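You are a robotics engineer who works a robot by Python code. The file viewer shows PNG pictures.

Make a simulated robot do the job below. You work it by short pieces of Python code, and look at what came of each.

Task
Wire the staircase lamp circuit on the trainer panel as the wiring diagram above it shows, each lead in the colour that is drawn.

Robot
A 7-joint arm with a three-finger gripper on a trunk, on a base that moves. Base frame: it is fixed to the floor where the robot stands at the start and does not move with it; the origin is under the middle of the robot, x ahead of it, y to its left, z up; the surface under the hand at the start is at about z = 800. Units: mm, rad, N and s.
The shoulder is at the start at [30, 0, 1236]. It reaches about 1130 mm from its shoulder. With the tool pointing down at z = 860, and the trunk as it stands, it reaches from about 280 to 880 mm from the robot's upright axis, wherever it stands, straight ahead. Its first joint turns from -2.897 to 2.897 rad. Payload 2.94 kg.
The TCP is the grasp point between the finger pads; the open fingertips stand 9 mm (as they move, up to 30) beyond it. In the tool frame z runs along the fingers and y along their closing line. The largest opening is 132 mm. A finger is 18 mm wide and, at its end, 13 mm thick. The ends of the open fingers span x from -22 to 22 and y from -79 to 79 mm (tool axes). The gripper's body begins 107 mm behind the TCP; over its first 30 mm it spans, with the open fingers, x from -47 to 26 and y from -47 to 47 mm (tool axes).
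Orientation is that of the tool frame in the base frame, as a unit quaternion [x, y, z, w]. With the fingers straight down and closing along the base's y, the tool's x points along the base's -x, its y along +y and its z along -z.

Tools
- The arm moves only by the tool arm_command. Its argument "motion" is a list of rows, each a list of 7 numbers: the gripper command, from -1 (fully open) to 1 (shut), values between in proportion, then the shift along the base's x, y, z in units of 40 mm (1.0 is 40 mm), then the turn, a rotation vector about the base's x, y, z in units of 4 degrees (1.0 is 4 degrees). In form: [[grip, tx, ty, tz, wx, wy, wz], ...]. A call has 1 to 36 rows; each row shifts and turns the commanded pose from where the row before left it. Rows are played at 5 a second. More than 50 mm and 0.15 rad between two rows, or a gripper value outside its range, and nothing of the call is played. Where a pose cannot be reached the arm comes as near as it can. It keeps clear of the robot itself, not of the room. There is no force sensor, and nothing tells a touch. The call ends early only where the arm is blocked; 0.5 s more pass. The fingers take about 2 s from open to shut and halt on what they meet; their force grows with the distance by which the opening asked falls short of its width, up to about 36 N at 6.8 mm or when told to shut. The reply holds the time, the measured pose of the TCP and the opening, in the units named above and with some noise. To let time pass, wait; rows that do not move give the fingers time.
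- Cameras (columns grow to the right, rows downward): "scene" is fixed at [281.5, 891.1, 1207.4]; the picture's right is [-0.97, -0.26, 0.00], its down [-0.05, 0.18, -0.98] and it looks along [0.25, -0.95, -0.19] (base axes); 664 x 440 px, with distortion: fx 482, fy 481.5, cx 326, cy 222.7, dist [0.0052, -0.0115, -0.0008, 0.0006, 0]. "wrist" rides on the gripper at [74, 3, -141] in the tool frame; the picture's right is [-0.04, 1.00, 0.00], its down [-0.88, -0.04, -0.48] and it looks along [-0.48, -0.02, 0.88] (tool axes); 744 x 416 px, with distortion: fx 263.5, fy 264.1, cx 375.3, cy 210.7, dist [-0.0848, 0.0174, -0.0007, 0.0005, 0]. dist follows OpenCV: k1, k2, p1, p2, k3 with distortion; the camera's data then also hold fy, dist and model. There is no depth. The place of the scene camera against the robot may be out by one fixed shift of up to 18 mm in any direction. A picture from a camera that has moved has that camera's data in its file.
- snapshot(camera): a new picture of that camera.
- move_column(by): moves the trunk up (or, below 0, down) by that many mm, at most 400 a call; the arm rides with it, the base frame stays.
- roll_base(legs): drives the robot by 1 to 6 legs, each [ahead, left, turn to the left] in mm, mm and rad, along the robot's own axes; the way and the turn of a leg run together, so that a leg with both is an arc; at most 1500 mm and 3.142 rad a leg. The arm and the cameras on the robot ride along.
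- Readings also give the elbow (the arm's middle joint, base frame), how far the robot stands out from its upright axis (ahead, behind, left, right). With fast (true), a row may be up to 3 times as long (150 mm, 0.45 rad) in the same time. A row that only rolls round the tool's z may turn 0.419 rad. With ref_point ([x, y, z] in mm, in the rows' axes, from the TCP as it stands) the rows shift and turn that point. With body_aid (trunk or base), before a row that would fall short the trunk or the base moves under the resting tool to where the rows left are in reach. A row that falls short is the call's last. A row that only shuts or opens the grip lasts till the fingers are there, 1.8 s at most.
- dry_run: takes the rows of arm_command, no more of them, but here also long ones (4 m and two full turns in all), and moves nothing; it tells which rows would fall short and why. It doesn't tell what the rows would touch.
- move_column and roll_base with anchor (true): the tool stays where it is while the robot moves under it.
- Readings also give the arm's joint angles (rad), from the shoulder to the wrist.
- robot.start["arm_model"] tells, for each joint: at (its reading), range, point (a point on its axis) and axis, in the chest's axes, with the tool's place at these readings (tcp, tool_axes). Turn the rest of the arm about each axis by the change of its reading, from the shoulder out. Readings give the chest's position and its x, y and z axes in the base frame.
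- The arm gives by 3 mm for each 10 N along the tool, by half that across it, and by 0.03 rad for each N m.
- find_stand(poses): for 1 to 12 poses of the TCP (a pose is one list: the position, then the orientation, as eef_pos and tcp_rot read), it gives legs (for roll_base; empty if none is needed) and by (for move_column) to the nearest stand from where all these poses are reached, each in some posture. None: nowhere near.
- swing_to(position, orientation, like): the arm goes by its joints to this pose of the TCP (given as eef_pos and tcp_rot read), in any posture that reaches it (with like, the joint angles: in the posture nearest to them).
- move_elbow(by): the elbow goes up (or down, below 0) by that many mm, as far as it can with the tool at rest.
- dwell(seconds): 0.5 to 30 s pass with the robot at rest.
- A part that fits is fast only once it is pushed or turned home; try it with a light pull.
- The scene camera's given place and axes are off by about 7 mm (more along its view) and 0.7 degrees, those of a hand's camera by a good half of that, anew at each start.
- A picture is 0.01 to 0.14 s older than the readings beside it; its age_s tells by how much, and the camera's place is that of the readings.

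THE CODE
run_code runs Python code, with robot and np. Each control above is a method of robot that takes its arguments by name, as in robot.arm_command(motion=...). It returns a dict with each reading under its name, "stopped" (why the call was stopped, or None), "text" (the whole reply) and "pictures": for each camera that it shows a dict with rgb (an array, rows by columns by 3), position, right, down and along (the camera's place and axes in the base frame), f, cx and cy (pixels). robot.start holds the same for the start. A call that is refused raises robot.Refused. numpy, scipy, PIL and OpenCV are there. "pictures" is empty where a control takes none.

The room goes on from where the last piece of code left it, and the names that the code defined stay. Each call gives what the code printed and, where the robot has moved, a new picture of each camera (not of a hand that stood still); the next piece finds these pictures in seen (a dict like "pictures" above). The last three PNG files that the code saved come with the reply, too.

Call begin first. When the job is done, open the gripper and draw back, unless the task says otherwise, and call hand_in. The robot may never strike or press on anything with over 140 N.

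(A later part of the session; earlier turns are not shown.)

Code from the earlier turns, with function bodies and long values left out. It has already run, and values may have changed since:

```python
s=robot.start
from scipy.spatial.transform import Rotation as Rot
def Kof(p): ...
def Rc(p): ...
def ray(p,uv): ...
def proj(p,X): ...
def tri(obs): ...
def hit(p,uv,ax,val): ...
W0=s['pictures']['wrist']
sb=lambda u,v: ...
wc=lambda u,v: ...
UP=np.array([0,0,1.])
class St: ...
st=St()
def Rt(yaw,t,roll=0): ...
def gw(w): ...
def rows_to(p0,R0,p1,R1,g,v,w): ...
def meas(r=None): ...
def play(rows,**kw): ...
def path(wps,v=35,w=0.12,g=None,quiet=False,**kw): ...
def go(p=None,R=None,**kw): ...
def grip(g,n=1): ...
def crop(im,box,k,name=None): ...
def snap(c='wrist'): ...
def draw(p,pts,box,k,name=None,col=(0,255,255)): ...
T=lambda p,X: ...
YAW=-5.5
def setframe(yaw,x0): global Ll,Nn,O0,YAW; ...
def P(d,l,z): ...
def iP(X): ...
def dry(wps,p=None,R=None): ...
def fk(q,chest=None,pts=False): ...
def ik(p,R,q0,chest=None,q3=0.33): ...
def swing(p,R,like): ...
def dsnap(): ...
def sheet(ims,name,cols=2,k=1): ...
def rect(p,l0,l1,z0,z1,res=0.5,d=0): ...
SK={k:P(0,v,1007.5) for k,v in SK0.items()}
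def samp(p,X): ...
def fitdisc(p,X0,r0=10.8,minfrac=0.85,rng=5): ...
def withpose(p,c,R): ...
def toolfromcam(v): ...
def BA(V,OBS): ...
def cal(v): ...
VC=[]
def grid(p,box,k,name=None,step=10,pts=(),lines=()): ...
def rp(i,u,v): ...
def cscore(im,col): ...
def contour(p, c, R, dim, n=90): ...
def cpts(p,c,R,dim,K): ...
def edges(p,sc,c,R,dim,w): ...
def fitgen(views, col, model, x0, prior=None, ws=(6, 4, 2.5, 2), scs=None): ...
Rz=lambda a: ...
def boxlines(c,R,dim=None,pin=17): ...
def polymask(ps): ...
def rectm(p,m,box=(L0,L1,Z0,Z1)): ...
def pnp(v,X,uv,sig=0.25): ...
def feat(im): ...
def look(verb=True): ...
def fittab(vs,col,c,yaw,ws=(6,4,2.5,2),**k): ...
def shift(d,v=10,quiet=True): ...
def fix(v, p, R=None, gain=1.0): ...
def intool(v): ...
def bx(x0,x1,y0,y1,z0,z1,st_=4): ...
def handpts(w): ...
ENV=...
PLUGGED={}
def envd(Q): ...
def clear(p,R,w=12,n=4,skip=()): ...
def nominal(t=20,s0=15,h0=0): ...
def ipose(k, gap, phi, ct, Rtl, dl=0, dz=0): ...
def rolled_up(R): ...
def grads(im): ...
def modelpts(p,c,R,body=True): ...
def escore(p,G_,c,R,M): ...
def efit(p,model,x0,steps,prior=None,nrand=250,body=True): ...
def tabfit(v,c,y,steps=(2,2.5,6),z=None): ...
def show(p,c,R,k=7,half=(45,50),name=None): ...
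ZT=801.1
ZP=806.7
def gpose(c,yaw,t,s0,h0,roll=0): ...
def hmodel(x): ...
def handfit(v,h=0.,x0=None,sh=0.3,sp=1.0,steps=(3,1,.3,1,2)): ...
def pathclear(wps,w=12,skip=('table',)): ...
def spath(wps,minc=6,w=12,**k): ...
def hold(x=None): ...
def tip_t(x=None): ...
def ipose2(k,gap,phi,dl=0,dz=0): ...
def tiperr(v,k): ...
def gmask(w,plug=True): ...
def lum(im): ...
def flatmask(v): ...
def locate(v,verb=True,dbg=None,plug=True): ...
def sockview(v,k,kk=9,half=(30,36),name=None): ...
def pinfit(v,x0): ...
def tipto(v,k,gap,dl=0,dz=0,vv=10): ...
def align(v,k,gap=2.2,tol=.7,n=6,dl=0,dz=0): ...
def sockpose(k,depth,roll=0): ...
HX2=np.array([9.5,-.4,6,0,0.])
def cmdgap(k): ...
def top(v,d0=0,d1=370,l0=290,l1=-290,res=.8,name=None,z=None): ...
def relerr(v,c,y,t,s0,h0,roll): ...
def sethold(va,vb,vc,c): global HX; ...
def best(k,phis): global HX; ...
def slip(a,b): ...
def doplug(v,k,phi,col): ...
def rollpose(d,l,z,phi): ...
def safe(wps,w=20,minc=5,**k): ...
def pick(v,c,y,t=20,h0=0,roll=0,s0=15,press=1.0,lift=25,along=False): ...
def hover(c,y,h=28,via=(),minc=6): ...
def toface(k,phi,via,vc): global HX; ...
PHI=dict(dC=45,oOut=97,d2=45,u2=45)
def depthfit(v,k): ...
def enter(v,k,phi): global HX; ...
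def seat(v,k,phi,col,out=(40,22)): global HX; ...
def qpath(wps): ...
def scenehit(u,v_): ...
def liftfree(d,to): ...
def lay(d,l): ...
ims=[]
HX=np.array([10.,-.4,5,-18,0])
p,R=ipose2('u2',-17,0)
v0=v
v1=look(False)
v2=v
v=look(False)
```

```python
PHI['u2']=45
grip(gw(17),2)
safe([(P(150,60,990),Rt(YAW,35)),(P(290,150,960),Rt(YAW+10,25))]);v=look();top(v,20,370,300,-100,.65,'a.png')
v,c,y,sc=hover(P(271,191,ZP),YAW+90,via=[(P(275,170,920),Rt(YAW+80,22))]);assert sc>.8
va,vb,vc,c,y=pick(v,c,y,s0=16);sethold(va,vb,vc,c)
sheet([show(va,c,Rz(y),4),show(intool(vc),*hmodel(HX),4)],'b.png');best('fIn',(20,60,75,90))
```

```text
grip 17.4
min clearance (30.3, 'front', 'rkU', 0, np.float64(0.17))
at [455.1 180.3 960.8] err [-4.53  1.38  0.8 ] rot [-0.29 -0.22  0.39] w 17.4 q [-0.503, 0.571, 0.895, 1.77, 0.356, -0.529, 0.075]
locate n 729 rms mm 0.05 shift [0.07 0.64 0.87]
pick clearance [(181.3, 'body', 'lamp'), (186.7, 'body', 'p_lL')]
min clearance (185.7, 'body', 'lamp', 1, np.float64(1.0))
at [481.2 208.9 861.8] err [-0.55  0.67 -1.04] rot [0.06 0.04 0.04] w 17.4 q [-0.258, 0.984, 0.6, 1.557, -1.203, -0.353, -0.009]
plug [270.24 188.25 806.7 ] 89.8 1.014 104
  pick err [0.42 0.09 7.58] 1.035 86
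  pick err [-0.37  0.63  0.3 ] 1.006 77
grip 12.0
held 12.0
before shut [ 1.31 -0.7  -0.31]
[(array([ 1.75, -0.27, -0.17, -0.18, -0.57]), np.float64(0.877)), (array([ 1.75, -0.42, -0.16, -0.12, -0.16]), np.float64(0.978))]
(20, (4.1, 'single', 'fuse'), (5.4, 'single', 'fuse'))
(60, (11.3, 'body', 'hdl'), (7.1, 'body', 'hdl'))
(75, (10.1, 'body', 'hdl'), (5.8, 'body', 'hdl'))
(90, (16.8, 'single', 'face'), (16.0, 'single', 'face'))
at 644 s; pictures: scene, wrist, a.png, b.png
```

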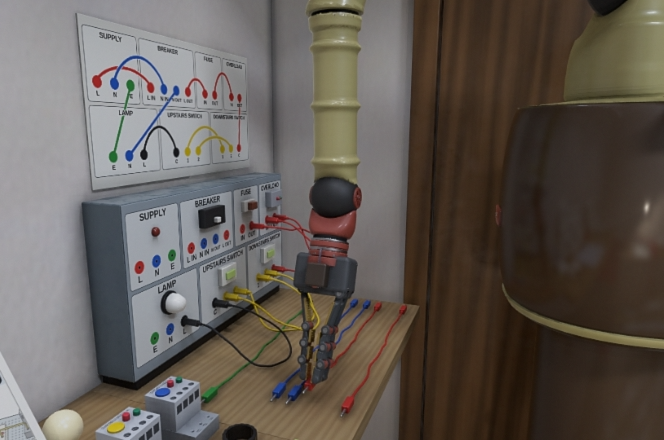

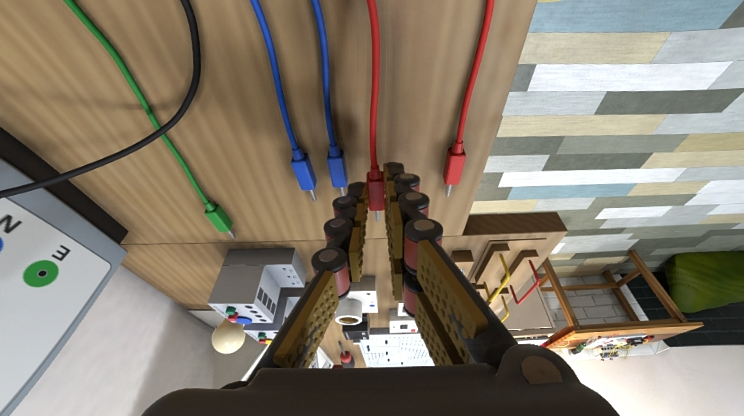

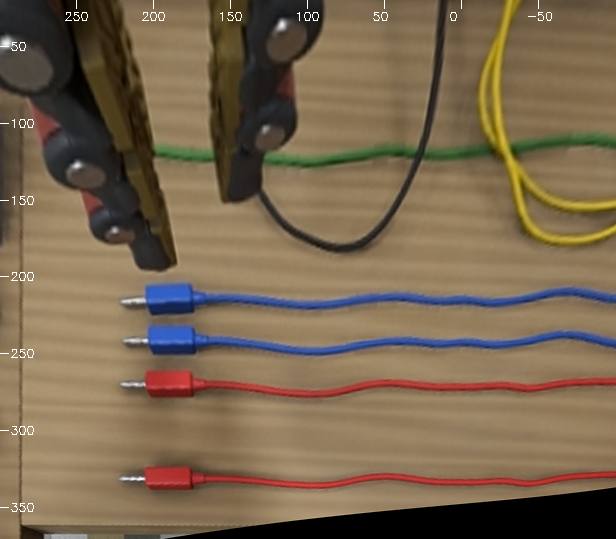

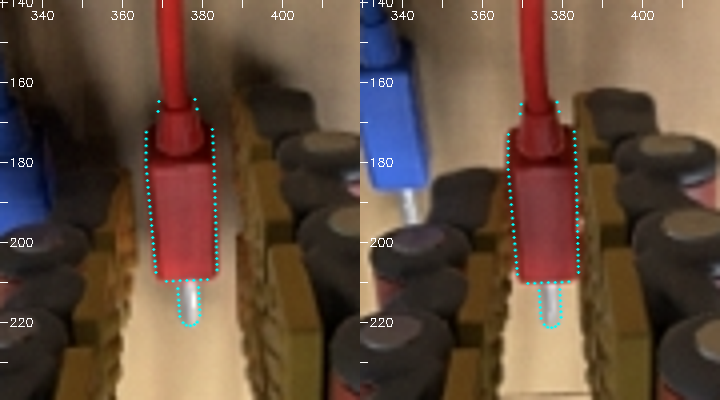

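```python
s1=liftfree(271,(170,230));lay(170,230)
v,good=toface('fIn',88,[(P(150,20,1050),Rt(YAW+5,40),20),rollpose(130,-30,1030,60)+(20,)],vc)
if good: v=doplug(v,'fIn',88,'r')
else: show(intool(v),*hmodel(HX),5,name='b.png')
if 'fIn' in PLUGGED:
    safe([rollpose(110,50,1020,75),(P(150,150,1000),Rt(YAW,32)),(P(190,200,930),Rt(YAW+70,24))]);v=look();top(v,40,330,320,0,.55,'b.png')
```

```text
every row is in reach
min clearance (186.8, 'body', 'lamp', 0, np.float64(0.17))
at [ 587.3  262.7 1287.9] err [-1.43  1.58 -2.1 ] rot [ 0.2  -0.07  0.26] w 12.0 q [-0.134, 0.333, 0.386, 1.995, -1.321, -0.789, 0.506]
min clearance (40.7, 'single', 'p_fOut', 3, np.float64(1.0))
at [ 652.8  -37.  1004.8] err [-1.18  1.7  -1.34] rot [-0.3   0.25  0.31] w 12.0 q [-0.38, 1.496, 0.194, 1.18, 1.703, -1.576, -1.829]
at socket [32.26  1.19 -1.34] [ 1.81 -0.3  -0.17 -0.39  0.6 ] 1.139 [ 0.69 -0.15] 12.0 371
pinfit [-0.87  0.41] 0.96
  tip [ 2.43 -0.05 -0.18] 405
entered [-3.54  0.34 -0.06] slip (np.float64(0.0), np.float64(0.0), 1.0)
stage 1 [-9.74  0.33 -0.08] (np.float64(0.0), np.float64(0.0), 0.99)
grip 18.7
grip 12.2
regrasp [-9.56 -0.46  0.25] 12.2
push -16.42 -16.45 want -17.82 slip (np.float64(0.0), np.float64(-0.25)) [(5.8, 'front', 'face')]
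pull 0.03 repush -0.01 end -0.01
grip 19.7
OK
min clearance (32.4, 'front', 'face', 0, np.float64(0.17))
at [563.7 220.2 926.4] err [-0.53  1.79 -3.6 ] rot [ 0.01 -0.31  0.6 ] w 19.7 q [-0.244, 0.899, 0.606, 1.515, -1.107, -0.358, 0.241]
locate n 392 rms mm 0.05 shift [-0.03 -1.71  0.11]
at 698 s; pictures: scene, wrist, a.png, b.png
```

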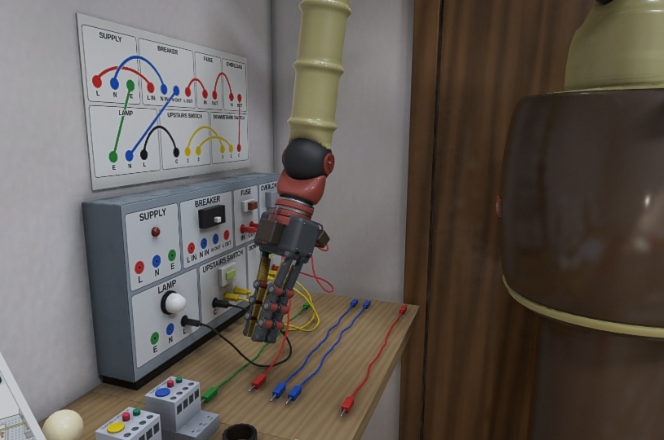

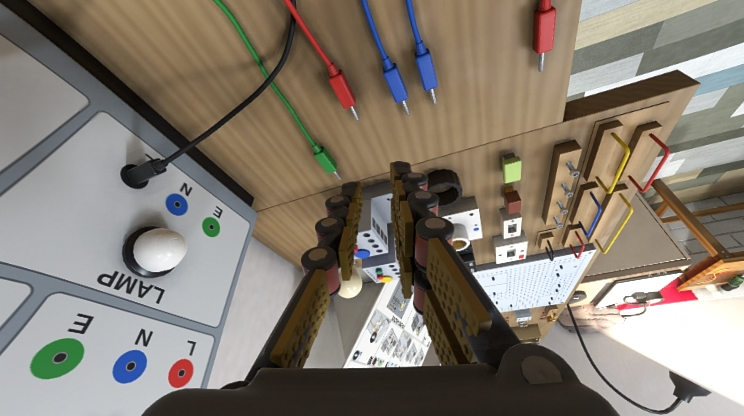

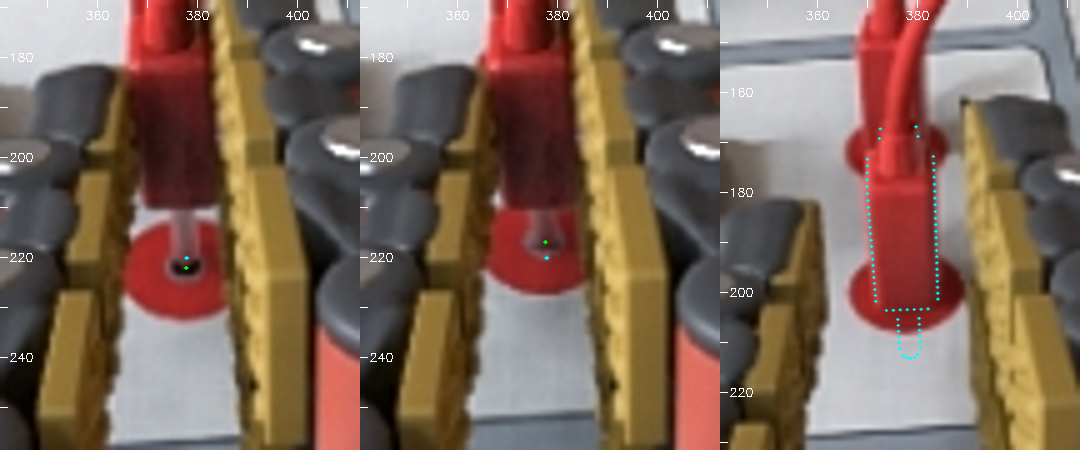

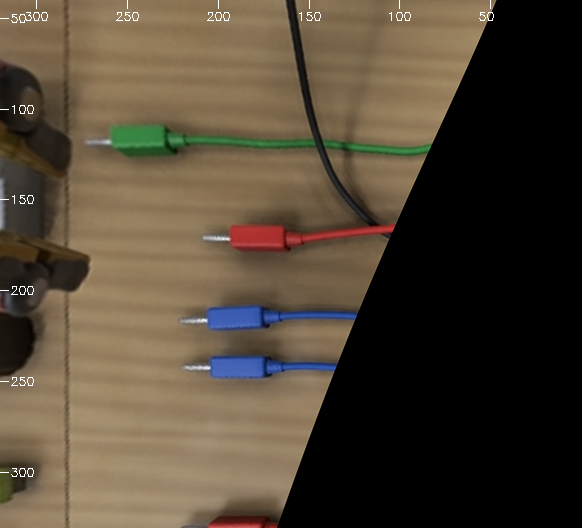

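```python
def seat(v,k,phi,col,out=(40,22)):
    global HX
    lim=min(10.,9.8+HX[0])
    e=tiperr(v,k);shift(Nn*(e[0]+lim)-.4*(Ll*e[1]+UP*e[2]),v=3);v3=look(False);e=tiperr(v3,k);s_=slip(v,v3);print('stage 1',e,s_[:2])
    if -6.8<e[0]<-4 and abs(s_[1])<1.1: shift(Nn*2);v3=look(False);e=tiperr(v3,k);print('stage 1',e)
    if e[0]>-6.5 or abs(s_[1])>1.6: print('NOT DEEP');return False,[v3]
    dep=-e[0];grip(gw(19),2);v4=look(False)
    HX=HX2.copy();p,R=ipose2(k,-dep,phi);fix(v4,p,R);v5=look(False);e=tiperr(v5,k)
    if np.hypot(e[1],e[2])>1.5 or e[0]<-dep-1.3: tipto(v5,k,-dep);v5=look(False);e=tiperr(v5,k)
    grip(1,2);v6=look(False);e6=tiperr(v6,k);print('regrasp',e6,st.r['grip_width']);want=e6[0]-(18-dep)
    shift(Nn*(e6[0]-want+3),v=3);v7=look(False);e7=tiperr(v7,k)
    tot=3
    for i in range(3):
        shift(Nn*2,v=3);tot+=2;v8=look(False);e8=tiperr(v8,k);print('push',e7[0].round(2),e8[0].round(2),'want',want.round(2),'slip',slip(v6,v8)[1],clear(v8['tp'],v8['tR'],12,1))
        if i and abs(e8[0]-e7[0])<.3 and e8[0]<want+2.2: break
        e7=e8
    over=tot+(e8[0]-want)
    shift(-Nn*(over+1.3),v=4);v9=look(False);pl=tiperr(v9,k)[0]-e8[0]
    rp_=6 if pl<.25 else 9.5
    shift(Nn*rp_,v=4);v9=look(False);p2=tiperr(v9,k)[0]-e8[0];shift(-Nn*(rp_-3.2),v=4);v9=look(False);print('pull',pl.round(2),'repush',p2.round(2),'end',(tiperr(v9,k)[0]-e8[0]).round(2))
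    grip(gw(20),2);u_=rolled_up(st.R);PLUGGED[k]=col;PHI[k]=phi
    path([(st.p+u_*20-Nn*10,None,6),(st.p+u_*out[0]-Nn*out[1],None,15)],quiet=True);vq=look(False)
    return True,[v3,v8,vq]
v,c,y,sc=hover(P(171,177,ZP),YAW+90);assert sc>.8
va,vb,vc,c,y=pick(v,c,y,s0=15.5);sethold(va,vb,vc,c);b=show(intool(vc),*hmodel(HX),5)
best('bLout',(70,85))
v,good=toface('bLout',85,[(P(165,150,930),None,20),(P(160,90,1030),Rt(YAW+5,35),25),rollpose(130,40,1030,60)+(20,)],vc)
if good: v=doplug(v,'bLout',85,'r')
else: sheet([b,show(intool(v),*hmodel(HX),5)],'b.png')
```

```text
pick clearance [(85.3, 'body', 'lamp'), (95.4, 'body', 'p_lL')]
min clearance (93.7, 'body', 'lamp', 0, np.float64(1.0))
at [579.5 184.9 860.3] err [-0.29  0.84 -2.54] rot [ 0.04 -0.36  0.46] w 19.7 q [-0.169, 1.199, 0.325, 1.459, -1.723, -0.342, 0.44]
plug [171.  176.2 806.7] 88.7 1.005 154
  pick err [-0.41  0.63  7.79] 1.011 126
  pick err [ 0.98  0.37 -0.03] 0.952 117
grip 11.7
held 11.7
before shut [-0.43 -0.43  0.05]
[(array([ 0.37, -0.77,  0.01, -0.2 , -0.09]), np.float64(0.88)), (array([ 0.37, -0.7 ,  0.  , -0.2 , -0.27]), np.float64(0.992))]
(70, (9.7, 'single', 'brk'), (12.5, 'single', 'brk'))
(85, (7.6, 'single', 'brk'), (9.9, 'single', 'brk'))
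min clearance (42.7, 'front', 'face', 4, np.float64(1.0))
at [ 659.7   25.9 1005.9] err [-2.25  0.32 -1.4 ] rot [-0.28  0.64  0.01] w 11.7 q [-0.468, 1.52, 0.199, 1.058, 1.801, -1.569, -1.902]
at socket [32.94 -0.26 -1.2 ] [ 0.88 -0.4   0.02  0.18  0.73] 1.103 [1.13 0.6 ] 11.7 390
pinfit [-0.8   0.14] 1.05
  tip [ 1.91 -0.22 -0.94] 470
  tip [2.16 0.33 0.23] 471
entered [-4.12 -0.09  0.15] slip (np.float64(0.0), np.float64(0.5), 0.91)
stage 1 [-7.83 -0.09  0.08] (np.float64(0.0), np.float64(0.0))
grip 19.0
grip 11.9
regrasp [-8.23  0.12  0.13] 11.9
push -13.98 -17.64 want -18.4 slip 0.0 [(4.6, 'front', 'face')]
push -17.64 -17.92 want -18.4 slip 0.0 [(4.3, 'front', 'face')]
pull 0.01 repush 0.01 end -0.0
grip 19.6
OK
at 739 s; pictures: scene, wrist, a.png
```

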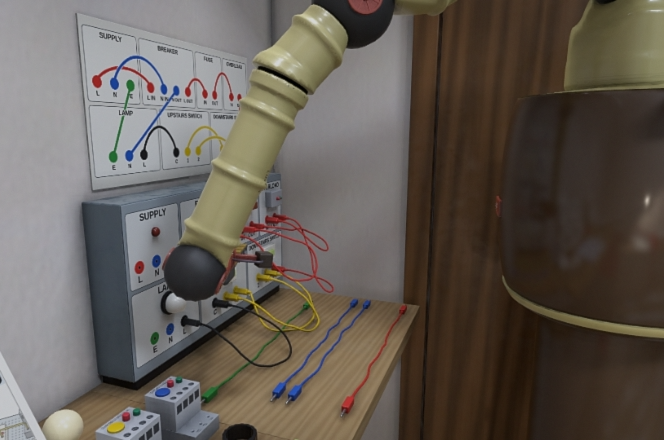

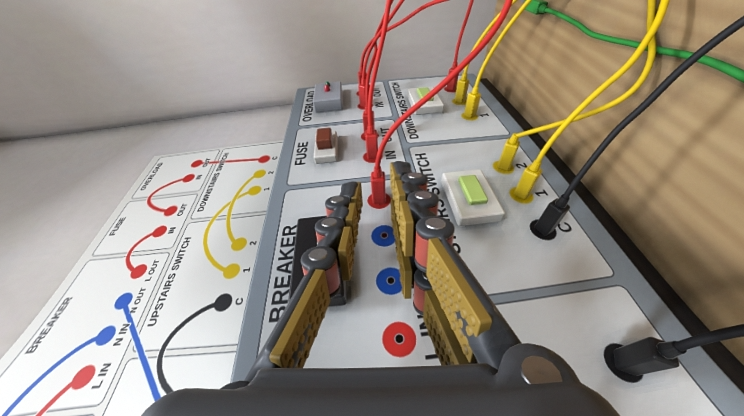

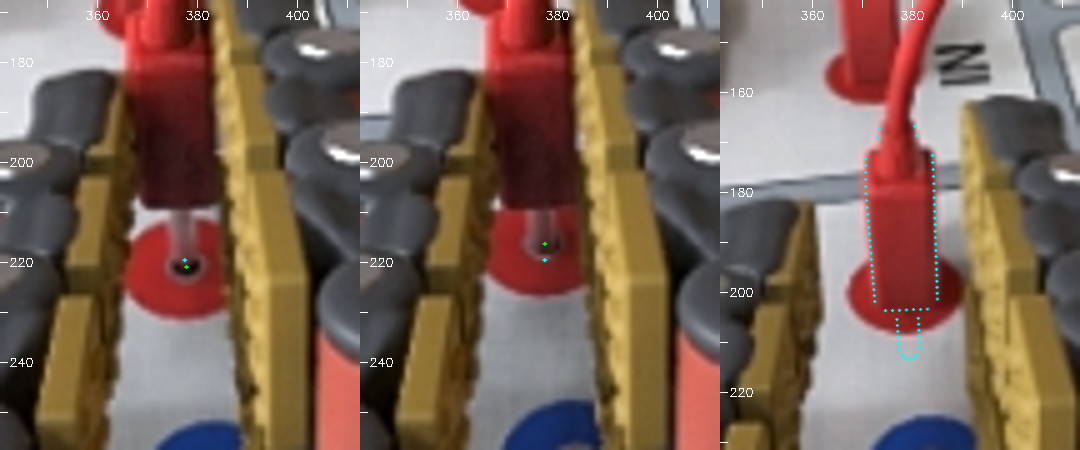

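```python
W0c=cal(dict(W0,tp=np.array(s['eef_pos']),tR=Rot.from_quat(s['tcp_rot'])))
for n,ob in dict(blue=[(VC[6],(589,23)),(VC[5],(653,152)),(VC[0],(723,65)),(W0c,(610,186))],red=[(VC[6],(563,28)),(VC[5],(623,157)),(VC[0],(700,72))],bulb=[(VC[6],(632,77)),(VC[5],(676,174)),(VC[0],(723,105)),(W0c,(631,215))],yellow=[(VC[6],(704,22)),(W0c,(646,188))],poster=[(VC[6],(661,293)),(VC[5],(681,374)),(W0c,(728,311))]).items():
    X_,e=tri(ob);print(n,iP(X_),e)
print('poster foot',iP(hit(W0c,(651,181),2,ZT)),iP(hit(W0c,(743,184),2,ZT)))
print('relay foot',iP(hit(W0c,np.array([(571,182),(582,149),(610,153)]),2,ZT)))
```

```text
blue [117.01 343.65 869.19] [np.float64(1.2), np.float64(1.1), np.float64(2.4), np.float64(1.1)]
red [113.44 326.5  871.17] [np.float64(0.4), np.float64(0.4), np.float64(0.4)]
bulb [ 50.3  439.71 859.77] [np.float64(4.5), np.float64(4.0), np.float64(2.8), np.float64(1.4)]
yellow [119.47 423.23 874.12] [np.float64(1.5), np.float64(0.5)]
poster [ -33.11  490.76 1062.68] [np.float64(0.8), np.float64(1.8), np.float64(1.2)]
poster foot [112.1  513.86 801.1 ] [120.06 759.99 801.1 ]
relay foot [[ 94.89 307.13 801.1 ]
 [172.9  301.42 801.1 ]
 [169.72 372.92 801.1 ]]
at 739 s; pictures: none, as the robot has not moved
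```

```python
print(iP(hit(VC[5],np.array([(579,160),(711,153),(728,124),(596,130)]),2,866)),iP(hit(VC[6],np.array([(519,45),(580,46)]),2,866)))
ENV.update(relay=(95,145,298,465,801,868),btn=(104,130,303,440,801,876),relaylow=(90,178,298,465,801,838),bulb=(25,78,410,468,801,888),post1=(-40,115,485,900,801,850),post2=(-40,88,485,900,801,900),post3=(-40,60,485,900,801,960),post4=(-90,28,485,900,801,1070))
_fm=flatmask
def flatmask(v):
    sv=dict(ENV)
    for k in ('relay','btn','relaylow','bulb','post1','post2','post3','post4'): ENV.pop(k)
    try: return _fm(v)
    finally: ENV.update(sv)
for ph in (64,67,70,73,76):
    HX=np.array([1.,-.4,0,0,0]);a=clear(*ipose2('lN',-9.5,ph),18,3,skip=[('front','face')]);a2=clear(*ipose2('lN',9,ph),12,2,skip=[('front','face')]);HX=HX2.copy();b=clear(*ipose2('lN',-18,ph),18,3,skip=[('front','face')]);b2=clear(*ipose2('lN',-8,ph),18,2)
    print(ph,a,'\n   ',a2,'\n   ',b,'\n   ',b2)
HX=np.array([1.,-.4,0,0,0])
for dz in (0,-100,-200,-300): print(dz,ik(*ipose2('lN',-9.5,70),[-.6,1.5,.2,1,1.9,-1.4,-2],np.array(st.r['chest position'])+[0,0,dz]))
print(st.r['chest position'],st.r['trunk travel left (down, up)'])
```

```text
[[ 96.94 310.31 866.  ]
 [104.05 401.65 866.  ]
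 [143.53 358.46 866.  ]
 [139.86 287.69 866.  ]] [[ 94.57 303.66 866.  ]
 [ 94.08 354.75 866.  ]]
64 [(0.5, 'single', 'lamp'), (11.2, 'body', 'btn'), (14.8, 'body', 'relay')] 
    [(6.8, 'body', 'btn'), (9.4, 'single', 'lamp')] 
    [(0.2, 'single', 'lamp'), (9.2, 'body', 'btn'), (12.2, 'body', 'relay')] 
    [(2.3, 'single', 'lamp'), (4.2, 'body', 'btn')]
67 [(2.0, 'single', 'lamp'), (6.5, 'body', 'btn'), (8.0, 'body', 'relay')] 
    [(0.0, 'body', 'btn'), (7.7, 'rear', 'btn')] 
    [(1.3, 'single', 'lamp'), (4.6, 'body', 'btn'), (5.7, 'body', 'relay')] 
    [(-1.6, 'body', 'btn'), (3.2, 'single', 'lamp')]
70 [(1.2, 'body', 'relay'), (1.6, 'body', 'btn'), (3.7, 'single', 'lamp')] 
    [(-6.8, 'body', 'btn'), (1.2, 'body', 'relay')] 
    [(-0.6, 'body', 'relay'), (-0.5, 'body', 'btn'), (2.5, 'single', 'lamp')] 
    [(-4.7, 'body', 'btn'), (-0.8, 'body', 'relay')]
73 [(-2.9, 'body', 'btn'), (-2.3, 'body', 'relay'), (4.4, 'rear', 'relay')] 
    [(-11.8, 'body', 'btn'), (-5.6, 'body', 'relay')] 
    [(-4.6, 'body', 'btn'), (-3.8, 'body', 'relay'), (3.2, 'rear', 'relay')] 
    [(-8.3, 'body', 'btn'), (-7.3, 'body', 'relay')]
76 [(-8.5, 'body', 'btn'), (-6.8, 'body', 'relay'), (3.7, 'rear', 'relay')] 
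    [(-12.4, 'body', 'btn'), (-12.3, 'body', 'relay')] 
    [(-9.4, 'body', 'btn'), (-7.9, 'body', 'relay'), (3.2, 'rear', 'relay')] 
    [(-12.7, 'body', 'btn'), (-12.3, 'body', 'relay')]
0 (array([-0.63,  2.06, -0.06,  0.28,  2.05, -1.54, -2.24]), np.float64(35.457957669705856))
-100 (array([-0.63,  1.91,  0.1 ,  0.14,  2.05, -1.68, -2.35]), np.float64(0.24443806577344823))
-200 (array([-0.63,  1.42,  0.33,  0.57,  2.06, -1.6 , -2.2 ]), np.float64(2.358436937946384e-10))
-300 (array([-0.63,  1.19,  0.33,  0.79,  2.06, -1.6 , -2.21]), np.float64(3.3876165965547274e-12))
[9.6, 5.8, 1466.9] [-531.0, 9.0]
at 739 s; pictures: none, as the robot has not moved
```

```python
grip(gw(17),2)
v,c,y,sc=hover(P(216,190,ZP),YAW+90,via=[rollpose(110,120,1030,70),(P(170,190,1010),Rt(YAW,32)),(P(215,190,930),Rt(YAW+75,24))]);assert sc>.8
va,vb,vc,c,y=pick(v,c,y,s0=16);sethold(va,vb,vc,c)
sheet([show(va,c,Rz(y),4),show(intool(vc),*hmodel(HX),4)],'b.png');best('bNout',(45,55,85,90,95,100))
for dz in (0,-100,-200): print(dz,ik(*ipose2('bNout',-9.5,95),[-.6,1.5,.2,1,1.9,-1.4,-2],np.array(st.r['chest position'])+[0,0,dz]))
```

```text
grip 16.6
pick clearance [(99.6, 'front', 'relaylow'), (101.5, 'single', 'relaylow')]
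min clearance (24.9, 'single', 'hdl', 0, np.float64(0.17))
at [534.  204.3 863.2] err [-2.36  2.7   0.36] rot [-0.04 -0.44  0.45] w 17.2 q [-0.22, 1.014, 0.604, 1.408, -1.545, -0.33, 0.304]
plug [214.72 188.51 806.7 ] 92.5 1.125 143
  pick err [-1.3   0.52  7.22] 1.104 118
  pick err [ 0.03  1.05 -0.31] 1.061 107
grip 12.0
held 12.0
before shut [ 1.01 -1.09  0.33]
[(array([ 1.54, -0.68,  0.17, -0.08, -0.5 ]), np.float64(1.078)), (array([ 1.41, -0.69,  0.17, -0.02, -0.42]), np.float64(1.131))]
(45, (4.0, 'single', 'hdl'), (5.8, 'single', 'hdl'))
(55, (3.0, 'single', 'hdl'), (4.3, 'single', 'hdl'))
(85, (7.0, 'single', 'hdl'), (7.0, 'single', 'hdl'))
(90, (9.1, 'single', 'brk'), (8.6, 'single', 'brk'))
(95, (10.1, 'single', 'brk'), (9.4, 'single', 'brk'))
(100, (11.8, 'single', 'brk'), (10.5, 'single', 'brk'))
0 (array([-0.48,  1.73,  0.33,  0.43,  1.71, -1.78, -2.25]), np.float64(1.1836960176009666e-12))
-100 (array([-0.48,  1.42,  0.33,  0.85,  1.73, -1.76, -2.14]), np.float64(2.5765244884227763e-08))
-200 (array([-0.48,  1.19,  0.33,  1.07,  1.73, -1.76, -2.15]), np.float64(1.7912335721152822e-07))
at 755 s; pictures: scene, wrist, b.png
```

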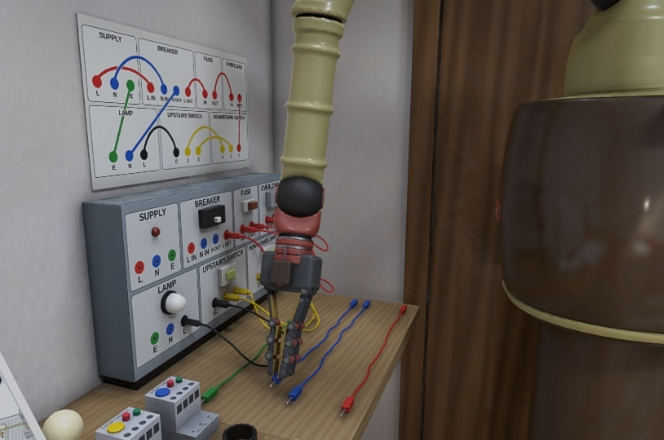

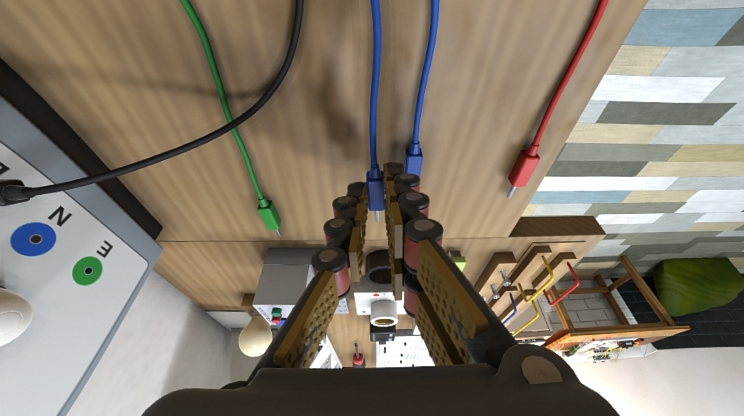

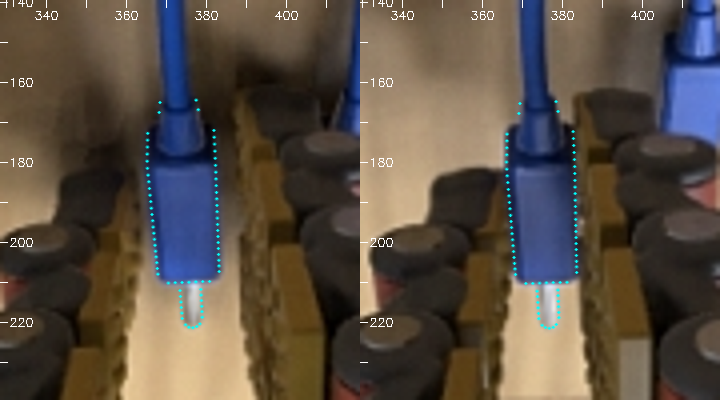

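```python
s1=liftfree(215,(183,245));lay(183,245)
safe([(P(160,110,1060),Rt(YAW+5,40),20),rollpose(135,90,1040,55)+(20,)],w=12)
def trunk(by):
    p0,R0=meas();r=robot.move_column(by=by,anchor=True);st.r=r;p1,R1=meas(r);print(r['stopped'],p1-p0,r['joint angles'],r['trunk travel left (down, up)'])
    r=play([[st.g,0,0,0,0,0,0]]);st.p,st.R=meas(r)
trunk(-100)
v,good=toface('bNout',90,[],vc)
if good: v=doplug(v,'bNout',90,'b')
else: show(intool(v),*hmodel(HX),5,name='b.png')
```

```text
every row is in reach
min clearance (84.2, 'single', 'relaylow', 0, np.float64(1.0))
at [ 573.1  278.  1288.6] err [-4.24  0.62 -1.4 ] rot [-0.2  -0.5   0.36] w 12.0 q [-0.175, 0.246, 0.534, 1.939, -1.269, -0.77, 0.48]
min clearance (87.4, 'front', 'hdl', 1, np.float64(1.0))
at [ 605.   104.8 1040.3] err [-2.67  1.45  0.3 ] rot [-0.36  0.47  0.32] w 12.0 q [-0.565, 1.089, 0.243, 1.499, 1.984, -1.105, -1.674]
None [0.1 0.5 0.3] [-0.565, 0.876, 0.286, 1.583, 2.023, -1.14, -1.761] [-417.0, 123.0]
min clearance (40.4, 'single', 'hdl', 1, np.float64(1.0))
at [ 664.6   65.8 1003.4] err [-0.49  0.42 -1.42] rot [ 0.01  0.2  -0.08] w 12.0 q [-0.518, 1.349, 0.206, 1.168, 1.822, -1.679, -1.974]
at socket [30.94 -1.59 -1.19] [ 1.34 -0.54  0.18  0.05 -0.05] 1.345 [ 0.46 -0.02] 12.0 420
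pinfit [1.6  0.34] 1.11
  tip [3.1  0.14 0.52] 476
entered [-2.31 -0.59  0.76] slip (np.float64(0.0), np.float64(0.0), 0.99)
stage 1 [-9.2  -0.64  0.01] (np.float64(0.0), np.float64(0.0))
grip 18.9
grip 12.1
regrasp [-8.88  0.52  0.29] 12.1
push -18.45 -18.49 want -17.68 slip 0.0 [(3.7, 'front', 'face')]
push -18.49 -18.5 want -17.68 slip 0.0 [(3.7, 'front', 'face')]
pull 0.03 repush 0.0 end 0.0
grip 19.9
OK
at 806 s; pictures: scene, wrist, a.png
```

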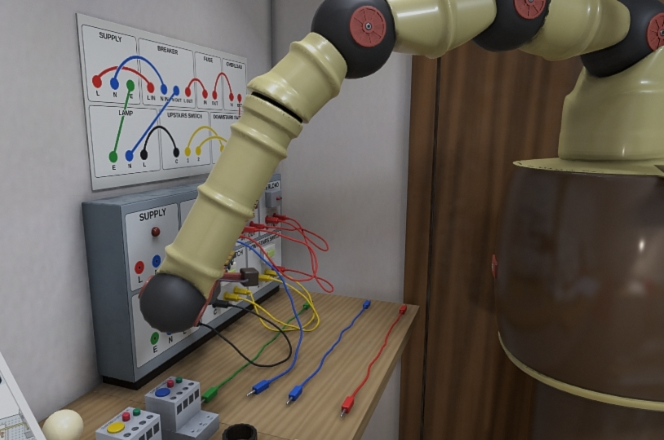

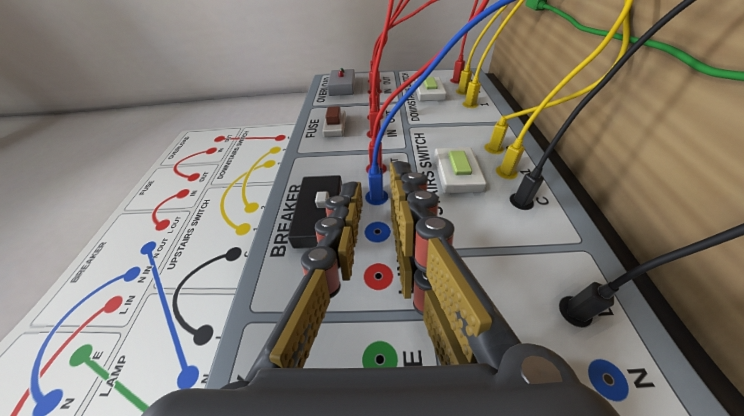

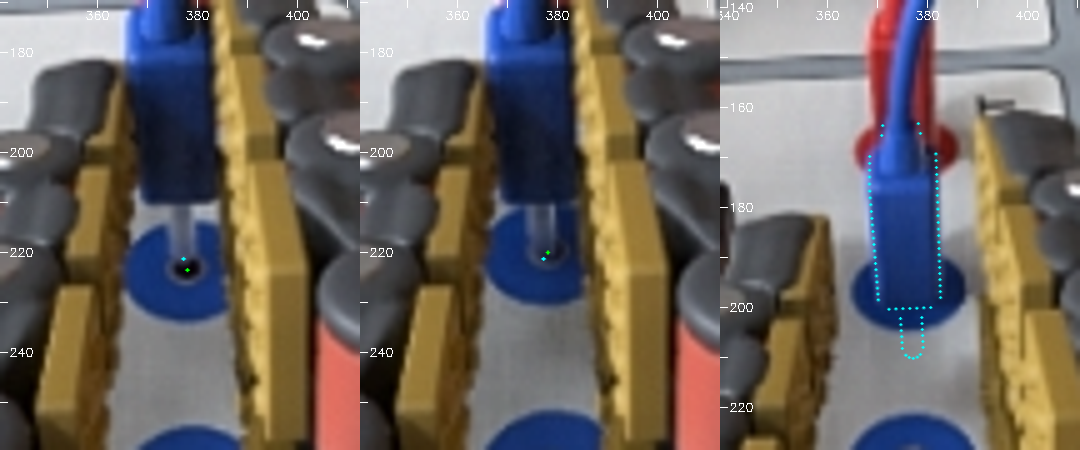

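```python
c=scenehit(260,386);print(iP(c))
safe([rollpose(110,150,1020,75)+(20,),(P(170,200,1010),Rt(YAW,42)),(P(195,200,925),Rt(YAW+65,26))]);v=look()
top(v,40,330,320,0,.55,'b.png');c,y,sc=tabfit(v,c,YAW+72,(8,8,15));print(iP(c),y-YAW,sc)
```

```text
[181.61 197.48 806.7 ]
min clearance (32.4, 'front', 'face', 0, np.float64(0.17))
at [560.4 219.  924. ] err [ 1.14  0.08 -1.  ] rot [0.23 0.2  0.23] w 19.9 q [-0.243, 0.663, 0.585, 1.712, -1.143, -0.354, 0.382]
locate n 427 rms mm 0.05 shift [-1.07 -1.98  0.45]
[182.   190.04 806.7 ] 75.08581160339486 1.158
at 814 s; pictures: scene, wrist, b.png
```

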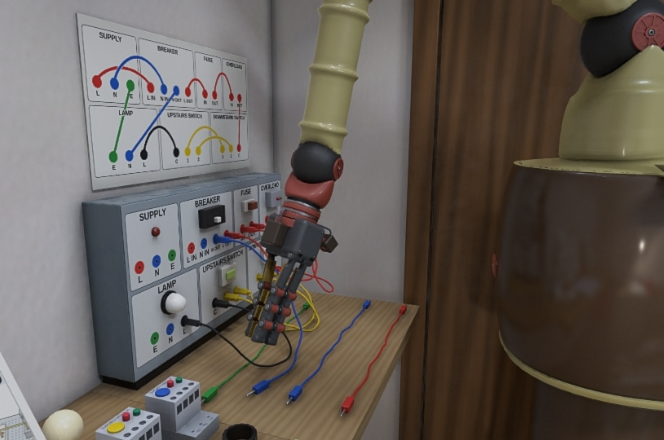

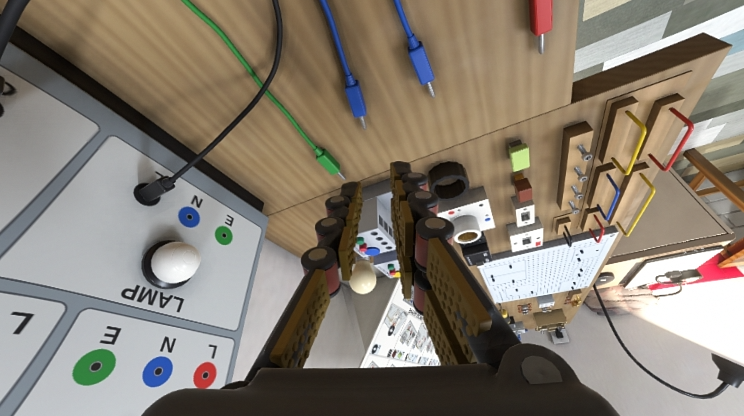

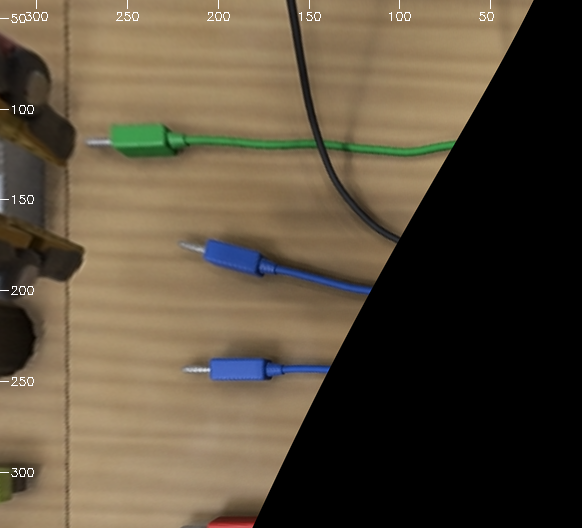

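```python
v,c,y,sc=hover(c,y);assert sc>.8
va,vb,vc,c,y=pick(v,c,y,s0=16);sethold(va,vb,vc,c);b=show(intool(vc),*hmodel(HX),5)
safe([(P(170,195,950),Rt(YAW+45,28),20),(P(150,200,960),Rt(YAW,45),20),rollpose(130,205,960,45)+(20,)],w=12)
trunk(-120)
PH=64
p,R=ipose2('lN',30,PH,dz=14);wps=[(p-Nn*20+UP*30,R,15),(p,R,8)];dry(wps);safe(wps,w=12,minc=8)
v=look();x,sc=handfit(v,HX[2],HX);print(tiperr(v,'lN'),x,sc,clear(v['tp'],v['tR'],12,3))
sheet([b,show(intool(v),*hmodel(HX),5)],'b.png');grid(snap('scene'),(60,250,260,440),5,'a.png',step=20);
```

```text
pick clearance [(84.9, 'front', 'relaylow'), (94.9, 'front', 'relay')]
min clearance (82.6, 'front', 'relaylow', 0, np.float64(0.67))
at [567.7 199.2 861.8] err [-0.07  0.47 -1.04] rot [0.3  0.05 0.04] w 19.9 q [-0.216, 0.888, 0.422, 1.658, -1.466, -0.297, 0.501]
plug [182.09 189.76 806.7 ] 75.0 1.154 181
  pick err [ 0.95 -0.42  6.21] 1.088 137
  pick err [ 0.51 -0.44 -0.15] 1.035 130
grip 12.0
held 12.0
before shut [0.47 0.36 0.14]
[(array([ 2.14, -0.6 ,  0.06, -0.14, -0.22]), np.float64(1.034)), (array([ 2.16, -0.64,  0.05, -0.13, -0.  ]), np.float64(1.131))]
min clearance (61.8, 'front', 'lamp', 2, np.float64(1.0))
at [625.4 216.5 958.2] err [ 0.97 -0.74 -1.8 ] rot [0.01 0.13 0.36] w 12.0 q [-0.658, 1.054, 0.251, 1.347, 2.173, -1.054, -1.784]
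None [-0.1 -0.1 -0.2] [-0.656, 0.82, 0.283, 1.429, 2.224, -1.124, -1.892] [-303.0, 237.0]
every row is in reach
min clearance (20.7, 'single', 'lamp', 1, np.float64(1.0))
at [678.7 214.  901.8] err [-0.89  0.01  0.47] rot [-0.16 -0.17  0.13] w 12.0 q [-0.66, 1.213, 0.192, 1.066, 2.115, -1.454, -2.019]
locate n 618 rms mm 0.06 shift [-0.61 -0.61  0.03]
[31.62 -0.47 15.08] [ 2.15 -0.51  0.06 -0.15 -0.01] 1.239 [(21.8, 'single', 'lamp'), (22.3, 'body', 'btn'), (27.6, 'front', 'lamp')]
at 835 s; pictures: scene, wrist, b.png, a.png
```

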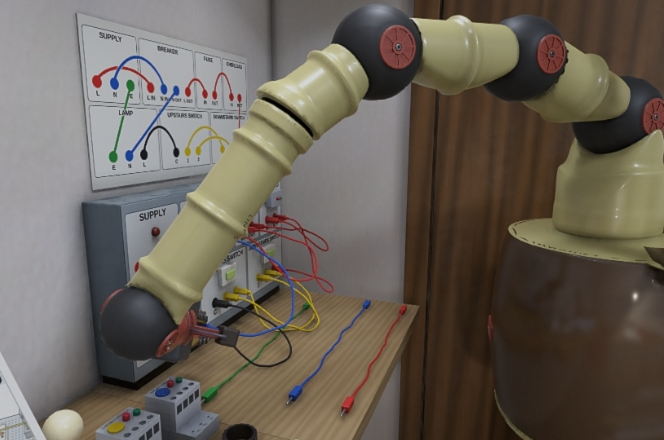

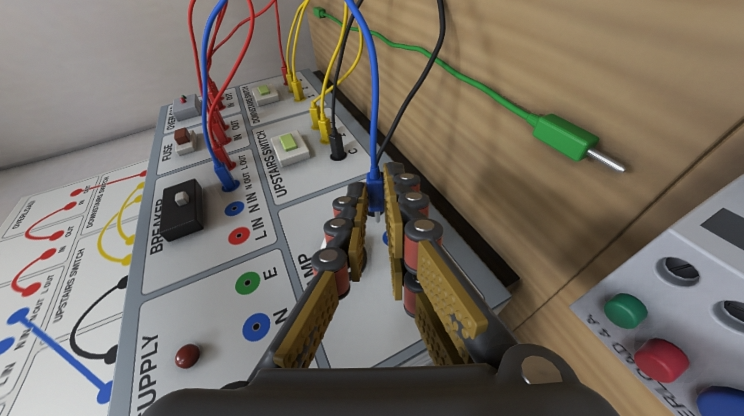

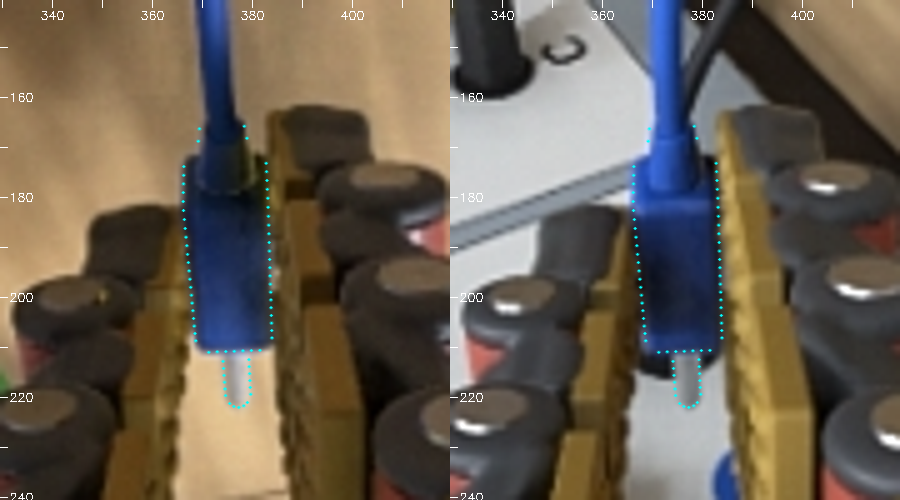

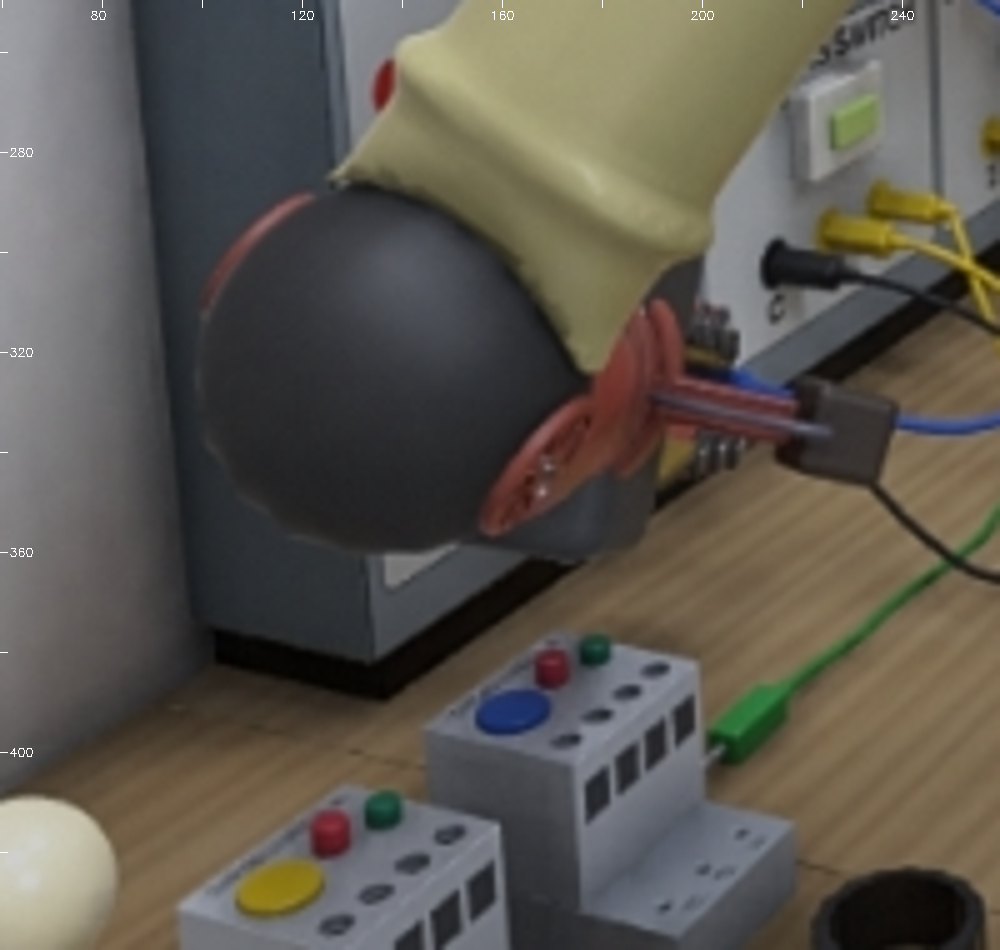

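```python
HX=(HX+x)/2;PH=63.5
p,R=ipose2('lN',12,PH,dz=3);fix(v,p,R);v=look(False);print(tiperr(v,'lN'),clear(v['tp'],v['tR'],12,3))
tipto(v,'lN',4.5);v=look(False);print(tiperr(v,'lN'),clear(v['tp'],v['tR'],12,3))
grid(snap('scene'),(120,320,230,410),8,'a.png',step=10);grid(v,(300,170,440,290),6,'b.png');
```

```text
[11.26  0.66  2.46] [(10.2, 'body', 'btn'), (10.7, 'single', 'lamp'), (17.2, 'rear', 'btn')]
[ 4.13  0.19 -1.26] [(6.5, 'body', 'btn'), (8.2, 'single', 'lamp'), (13.6, 'rear', 'btn')]
at 838 s; pictures: scene, wrist, a.png, b.png
```

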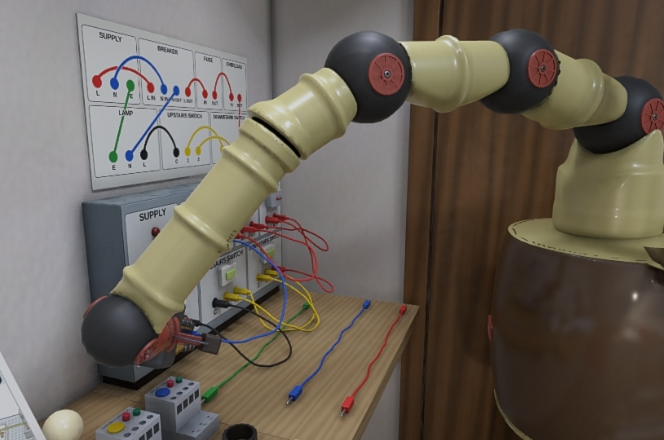

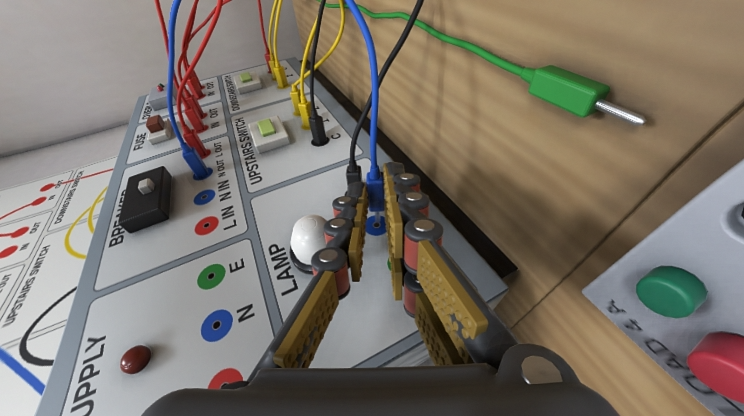

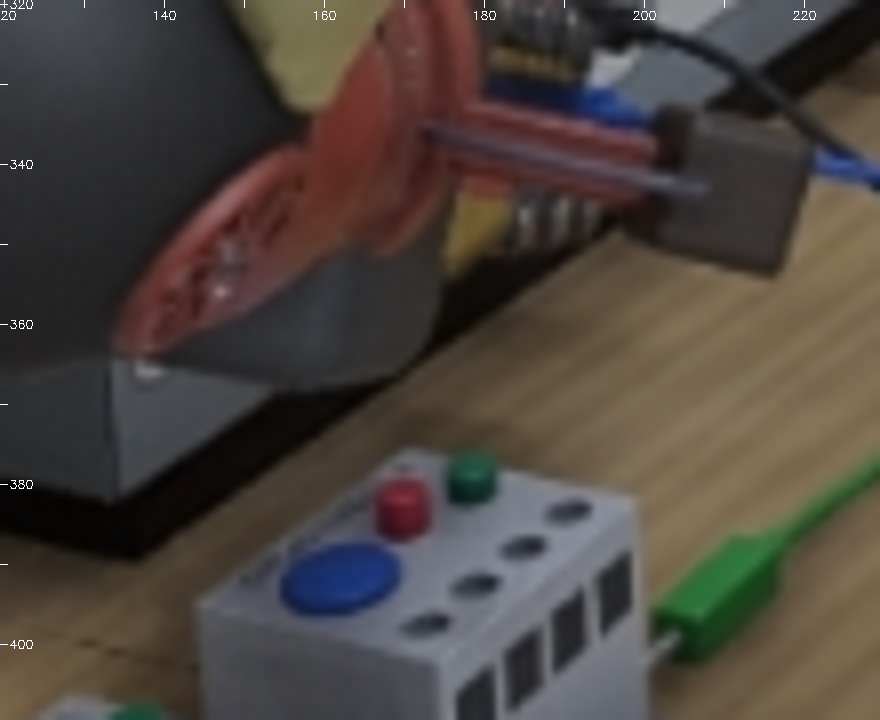

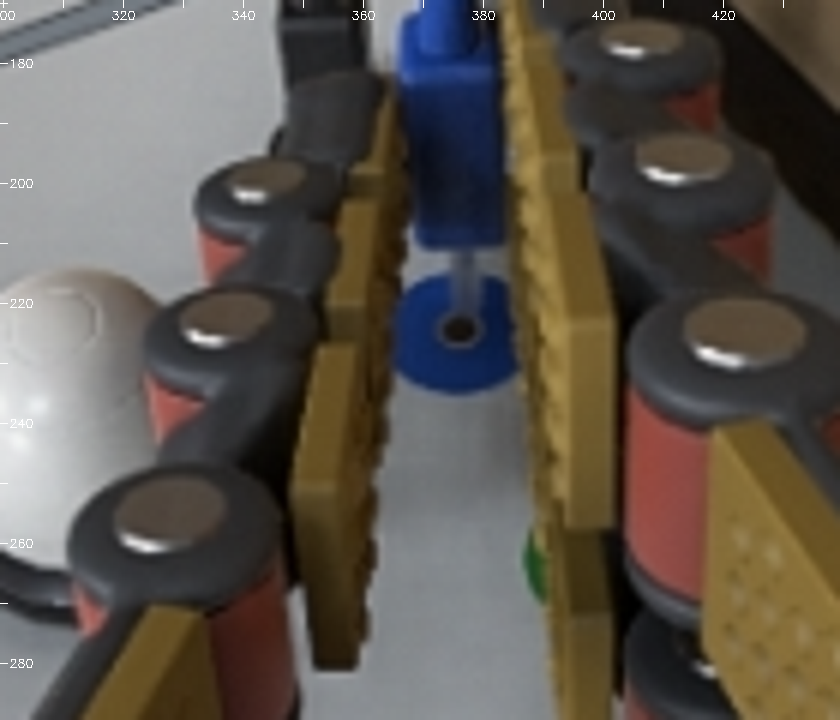

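```python
v1=align(v,'lN');tipto(v1,'lN',-3.5);v2=look(False);e=tiperr(v2,'lN');print('entered',e,slip(v1,v2),clear(v2['tp'],v2['tR'],12,3))
if e[0]>-2.2:
    shift(-Ll*e[1]*1.3-UP*e[2]*1.3+Nn*1.0);v2=look(False);e=tiperr(v2,'lN');print('nudged',e)
assert e[0]<-2.2
_gw=gw;gw=lambda w:_gw(17.2);HX2[2]=5.
try: ok,vs=seat(v2,'lN',PH,'b',out=(45,25))
finally: gw=_gw;HX2[2]=6.
print(ok);v=vs[-1];sheet([sockview(v2,'lN',5,(36,45)),show(v,*sockpose('lN',18,PH),5,(36,45))],'a.png')
```

```text
tip [2.85 0.13 1.35] 632
  tip [ 2.59 -0.41  0.1 ] 630
entered [-3.59 -0.16 -0.1 ] (np.float64(0.0), np.float64(0.0), 0.99) [(4.1, 'single', 'lamp'), (7.8, 'body', 'btn'), (10.9, 'front', 'face')]
stage 1 [-9.25 -0.39 -0.15] (np.float64(0.0), np.float64(0.0))
grip 17.0
grip 11.8
regrasp [-9.45 -0.5  -0.25] 11.8
push -16.93 -16.99 want -18.2 slip 0.0 [(3.4, 'single', 'lamp')]
push -16.99 -17.01 want -18.2 slip 0.0 [(3.5, 'single', 'lamp')]
pull 0.12 repush 0.05 end 0.05
grip 16.6
True
at 857 s; pictures: scene, wrist, a.png
```

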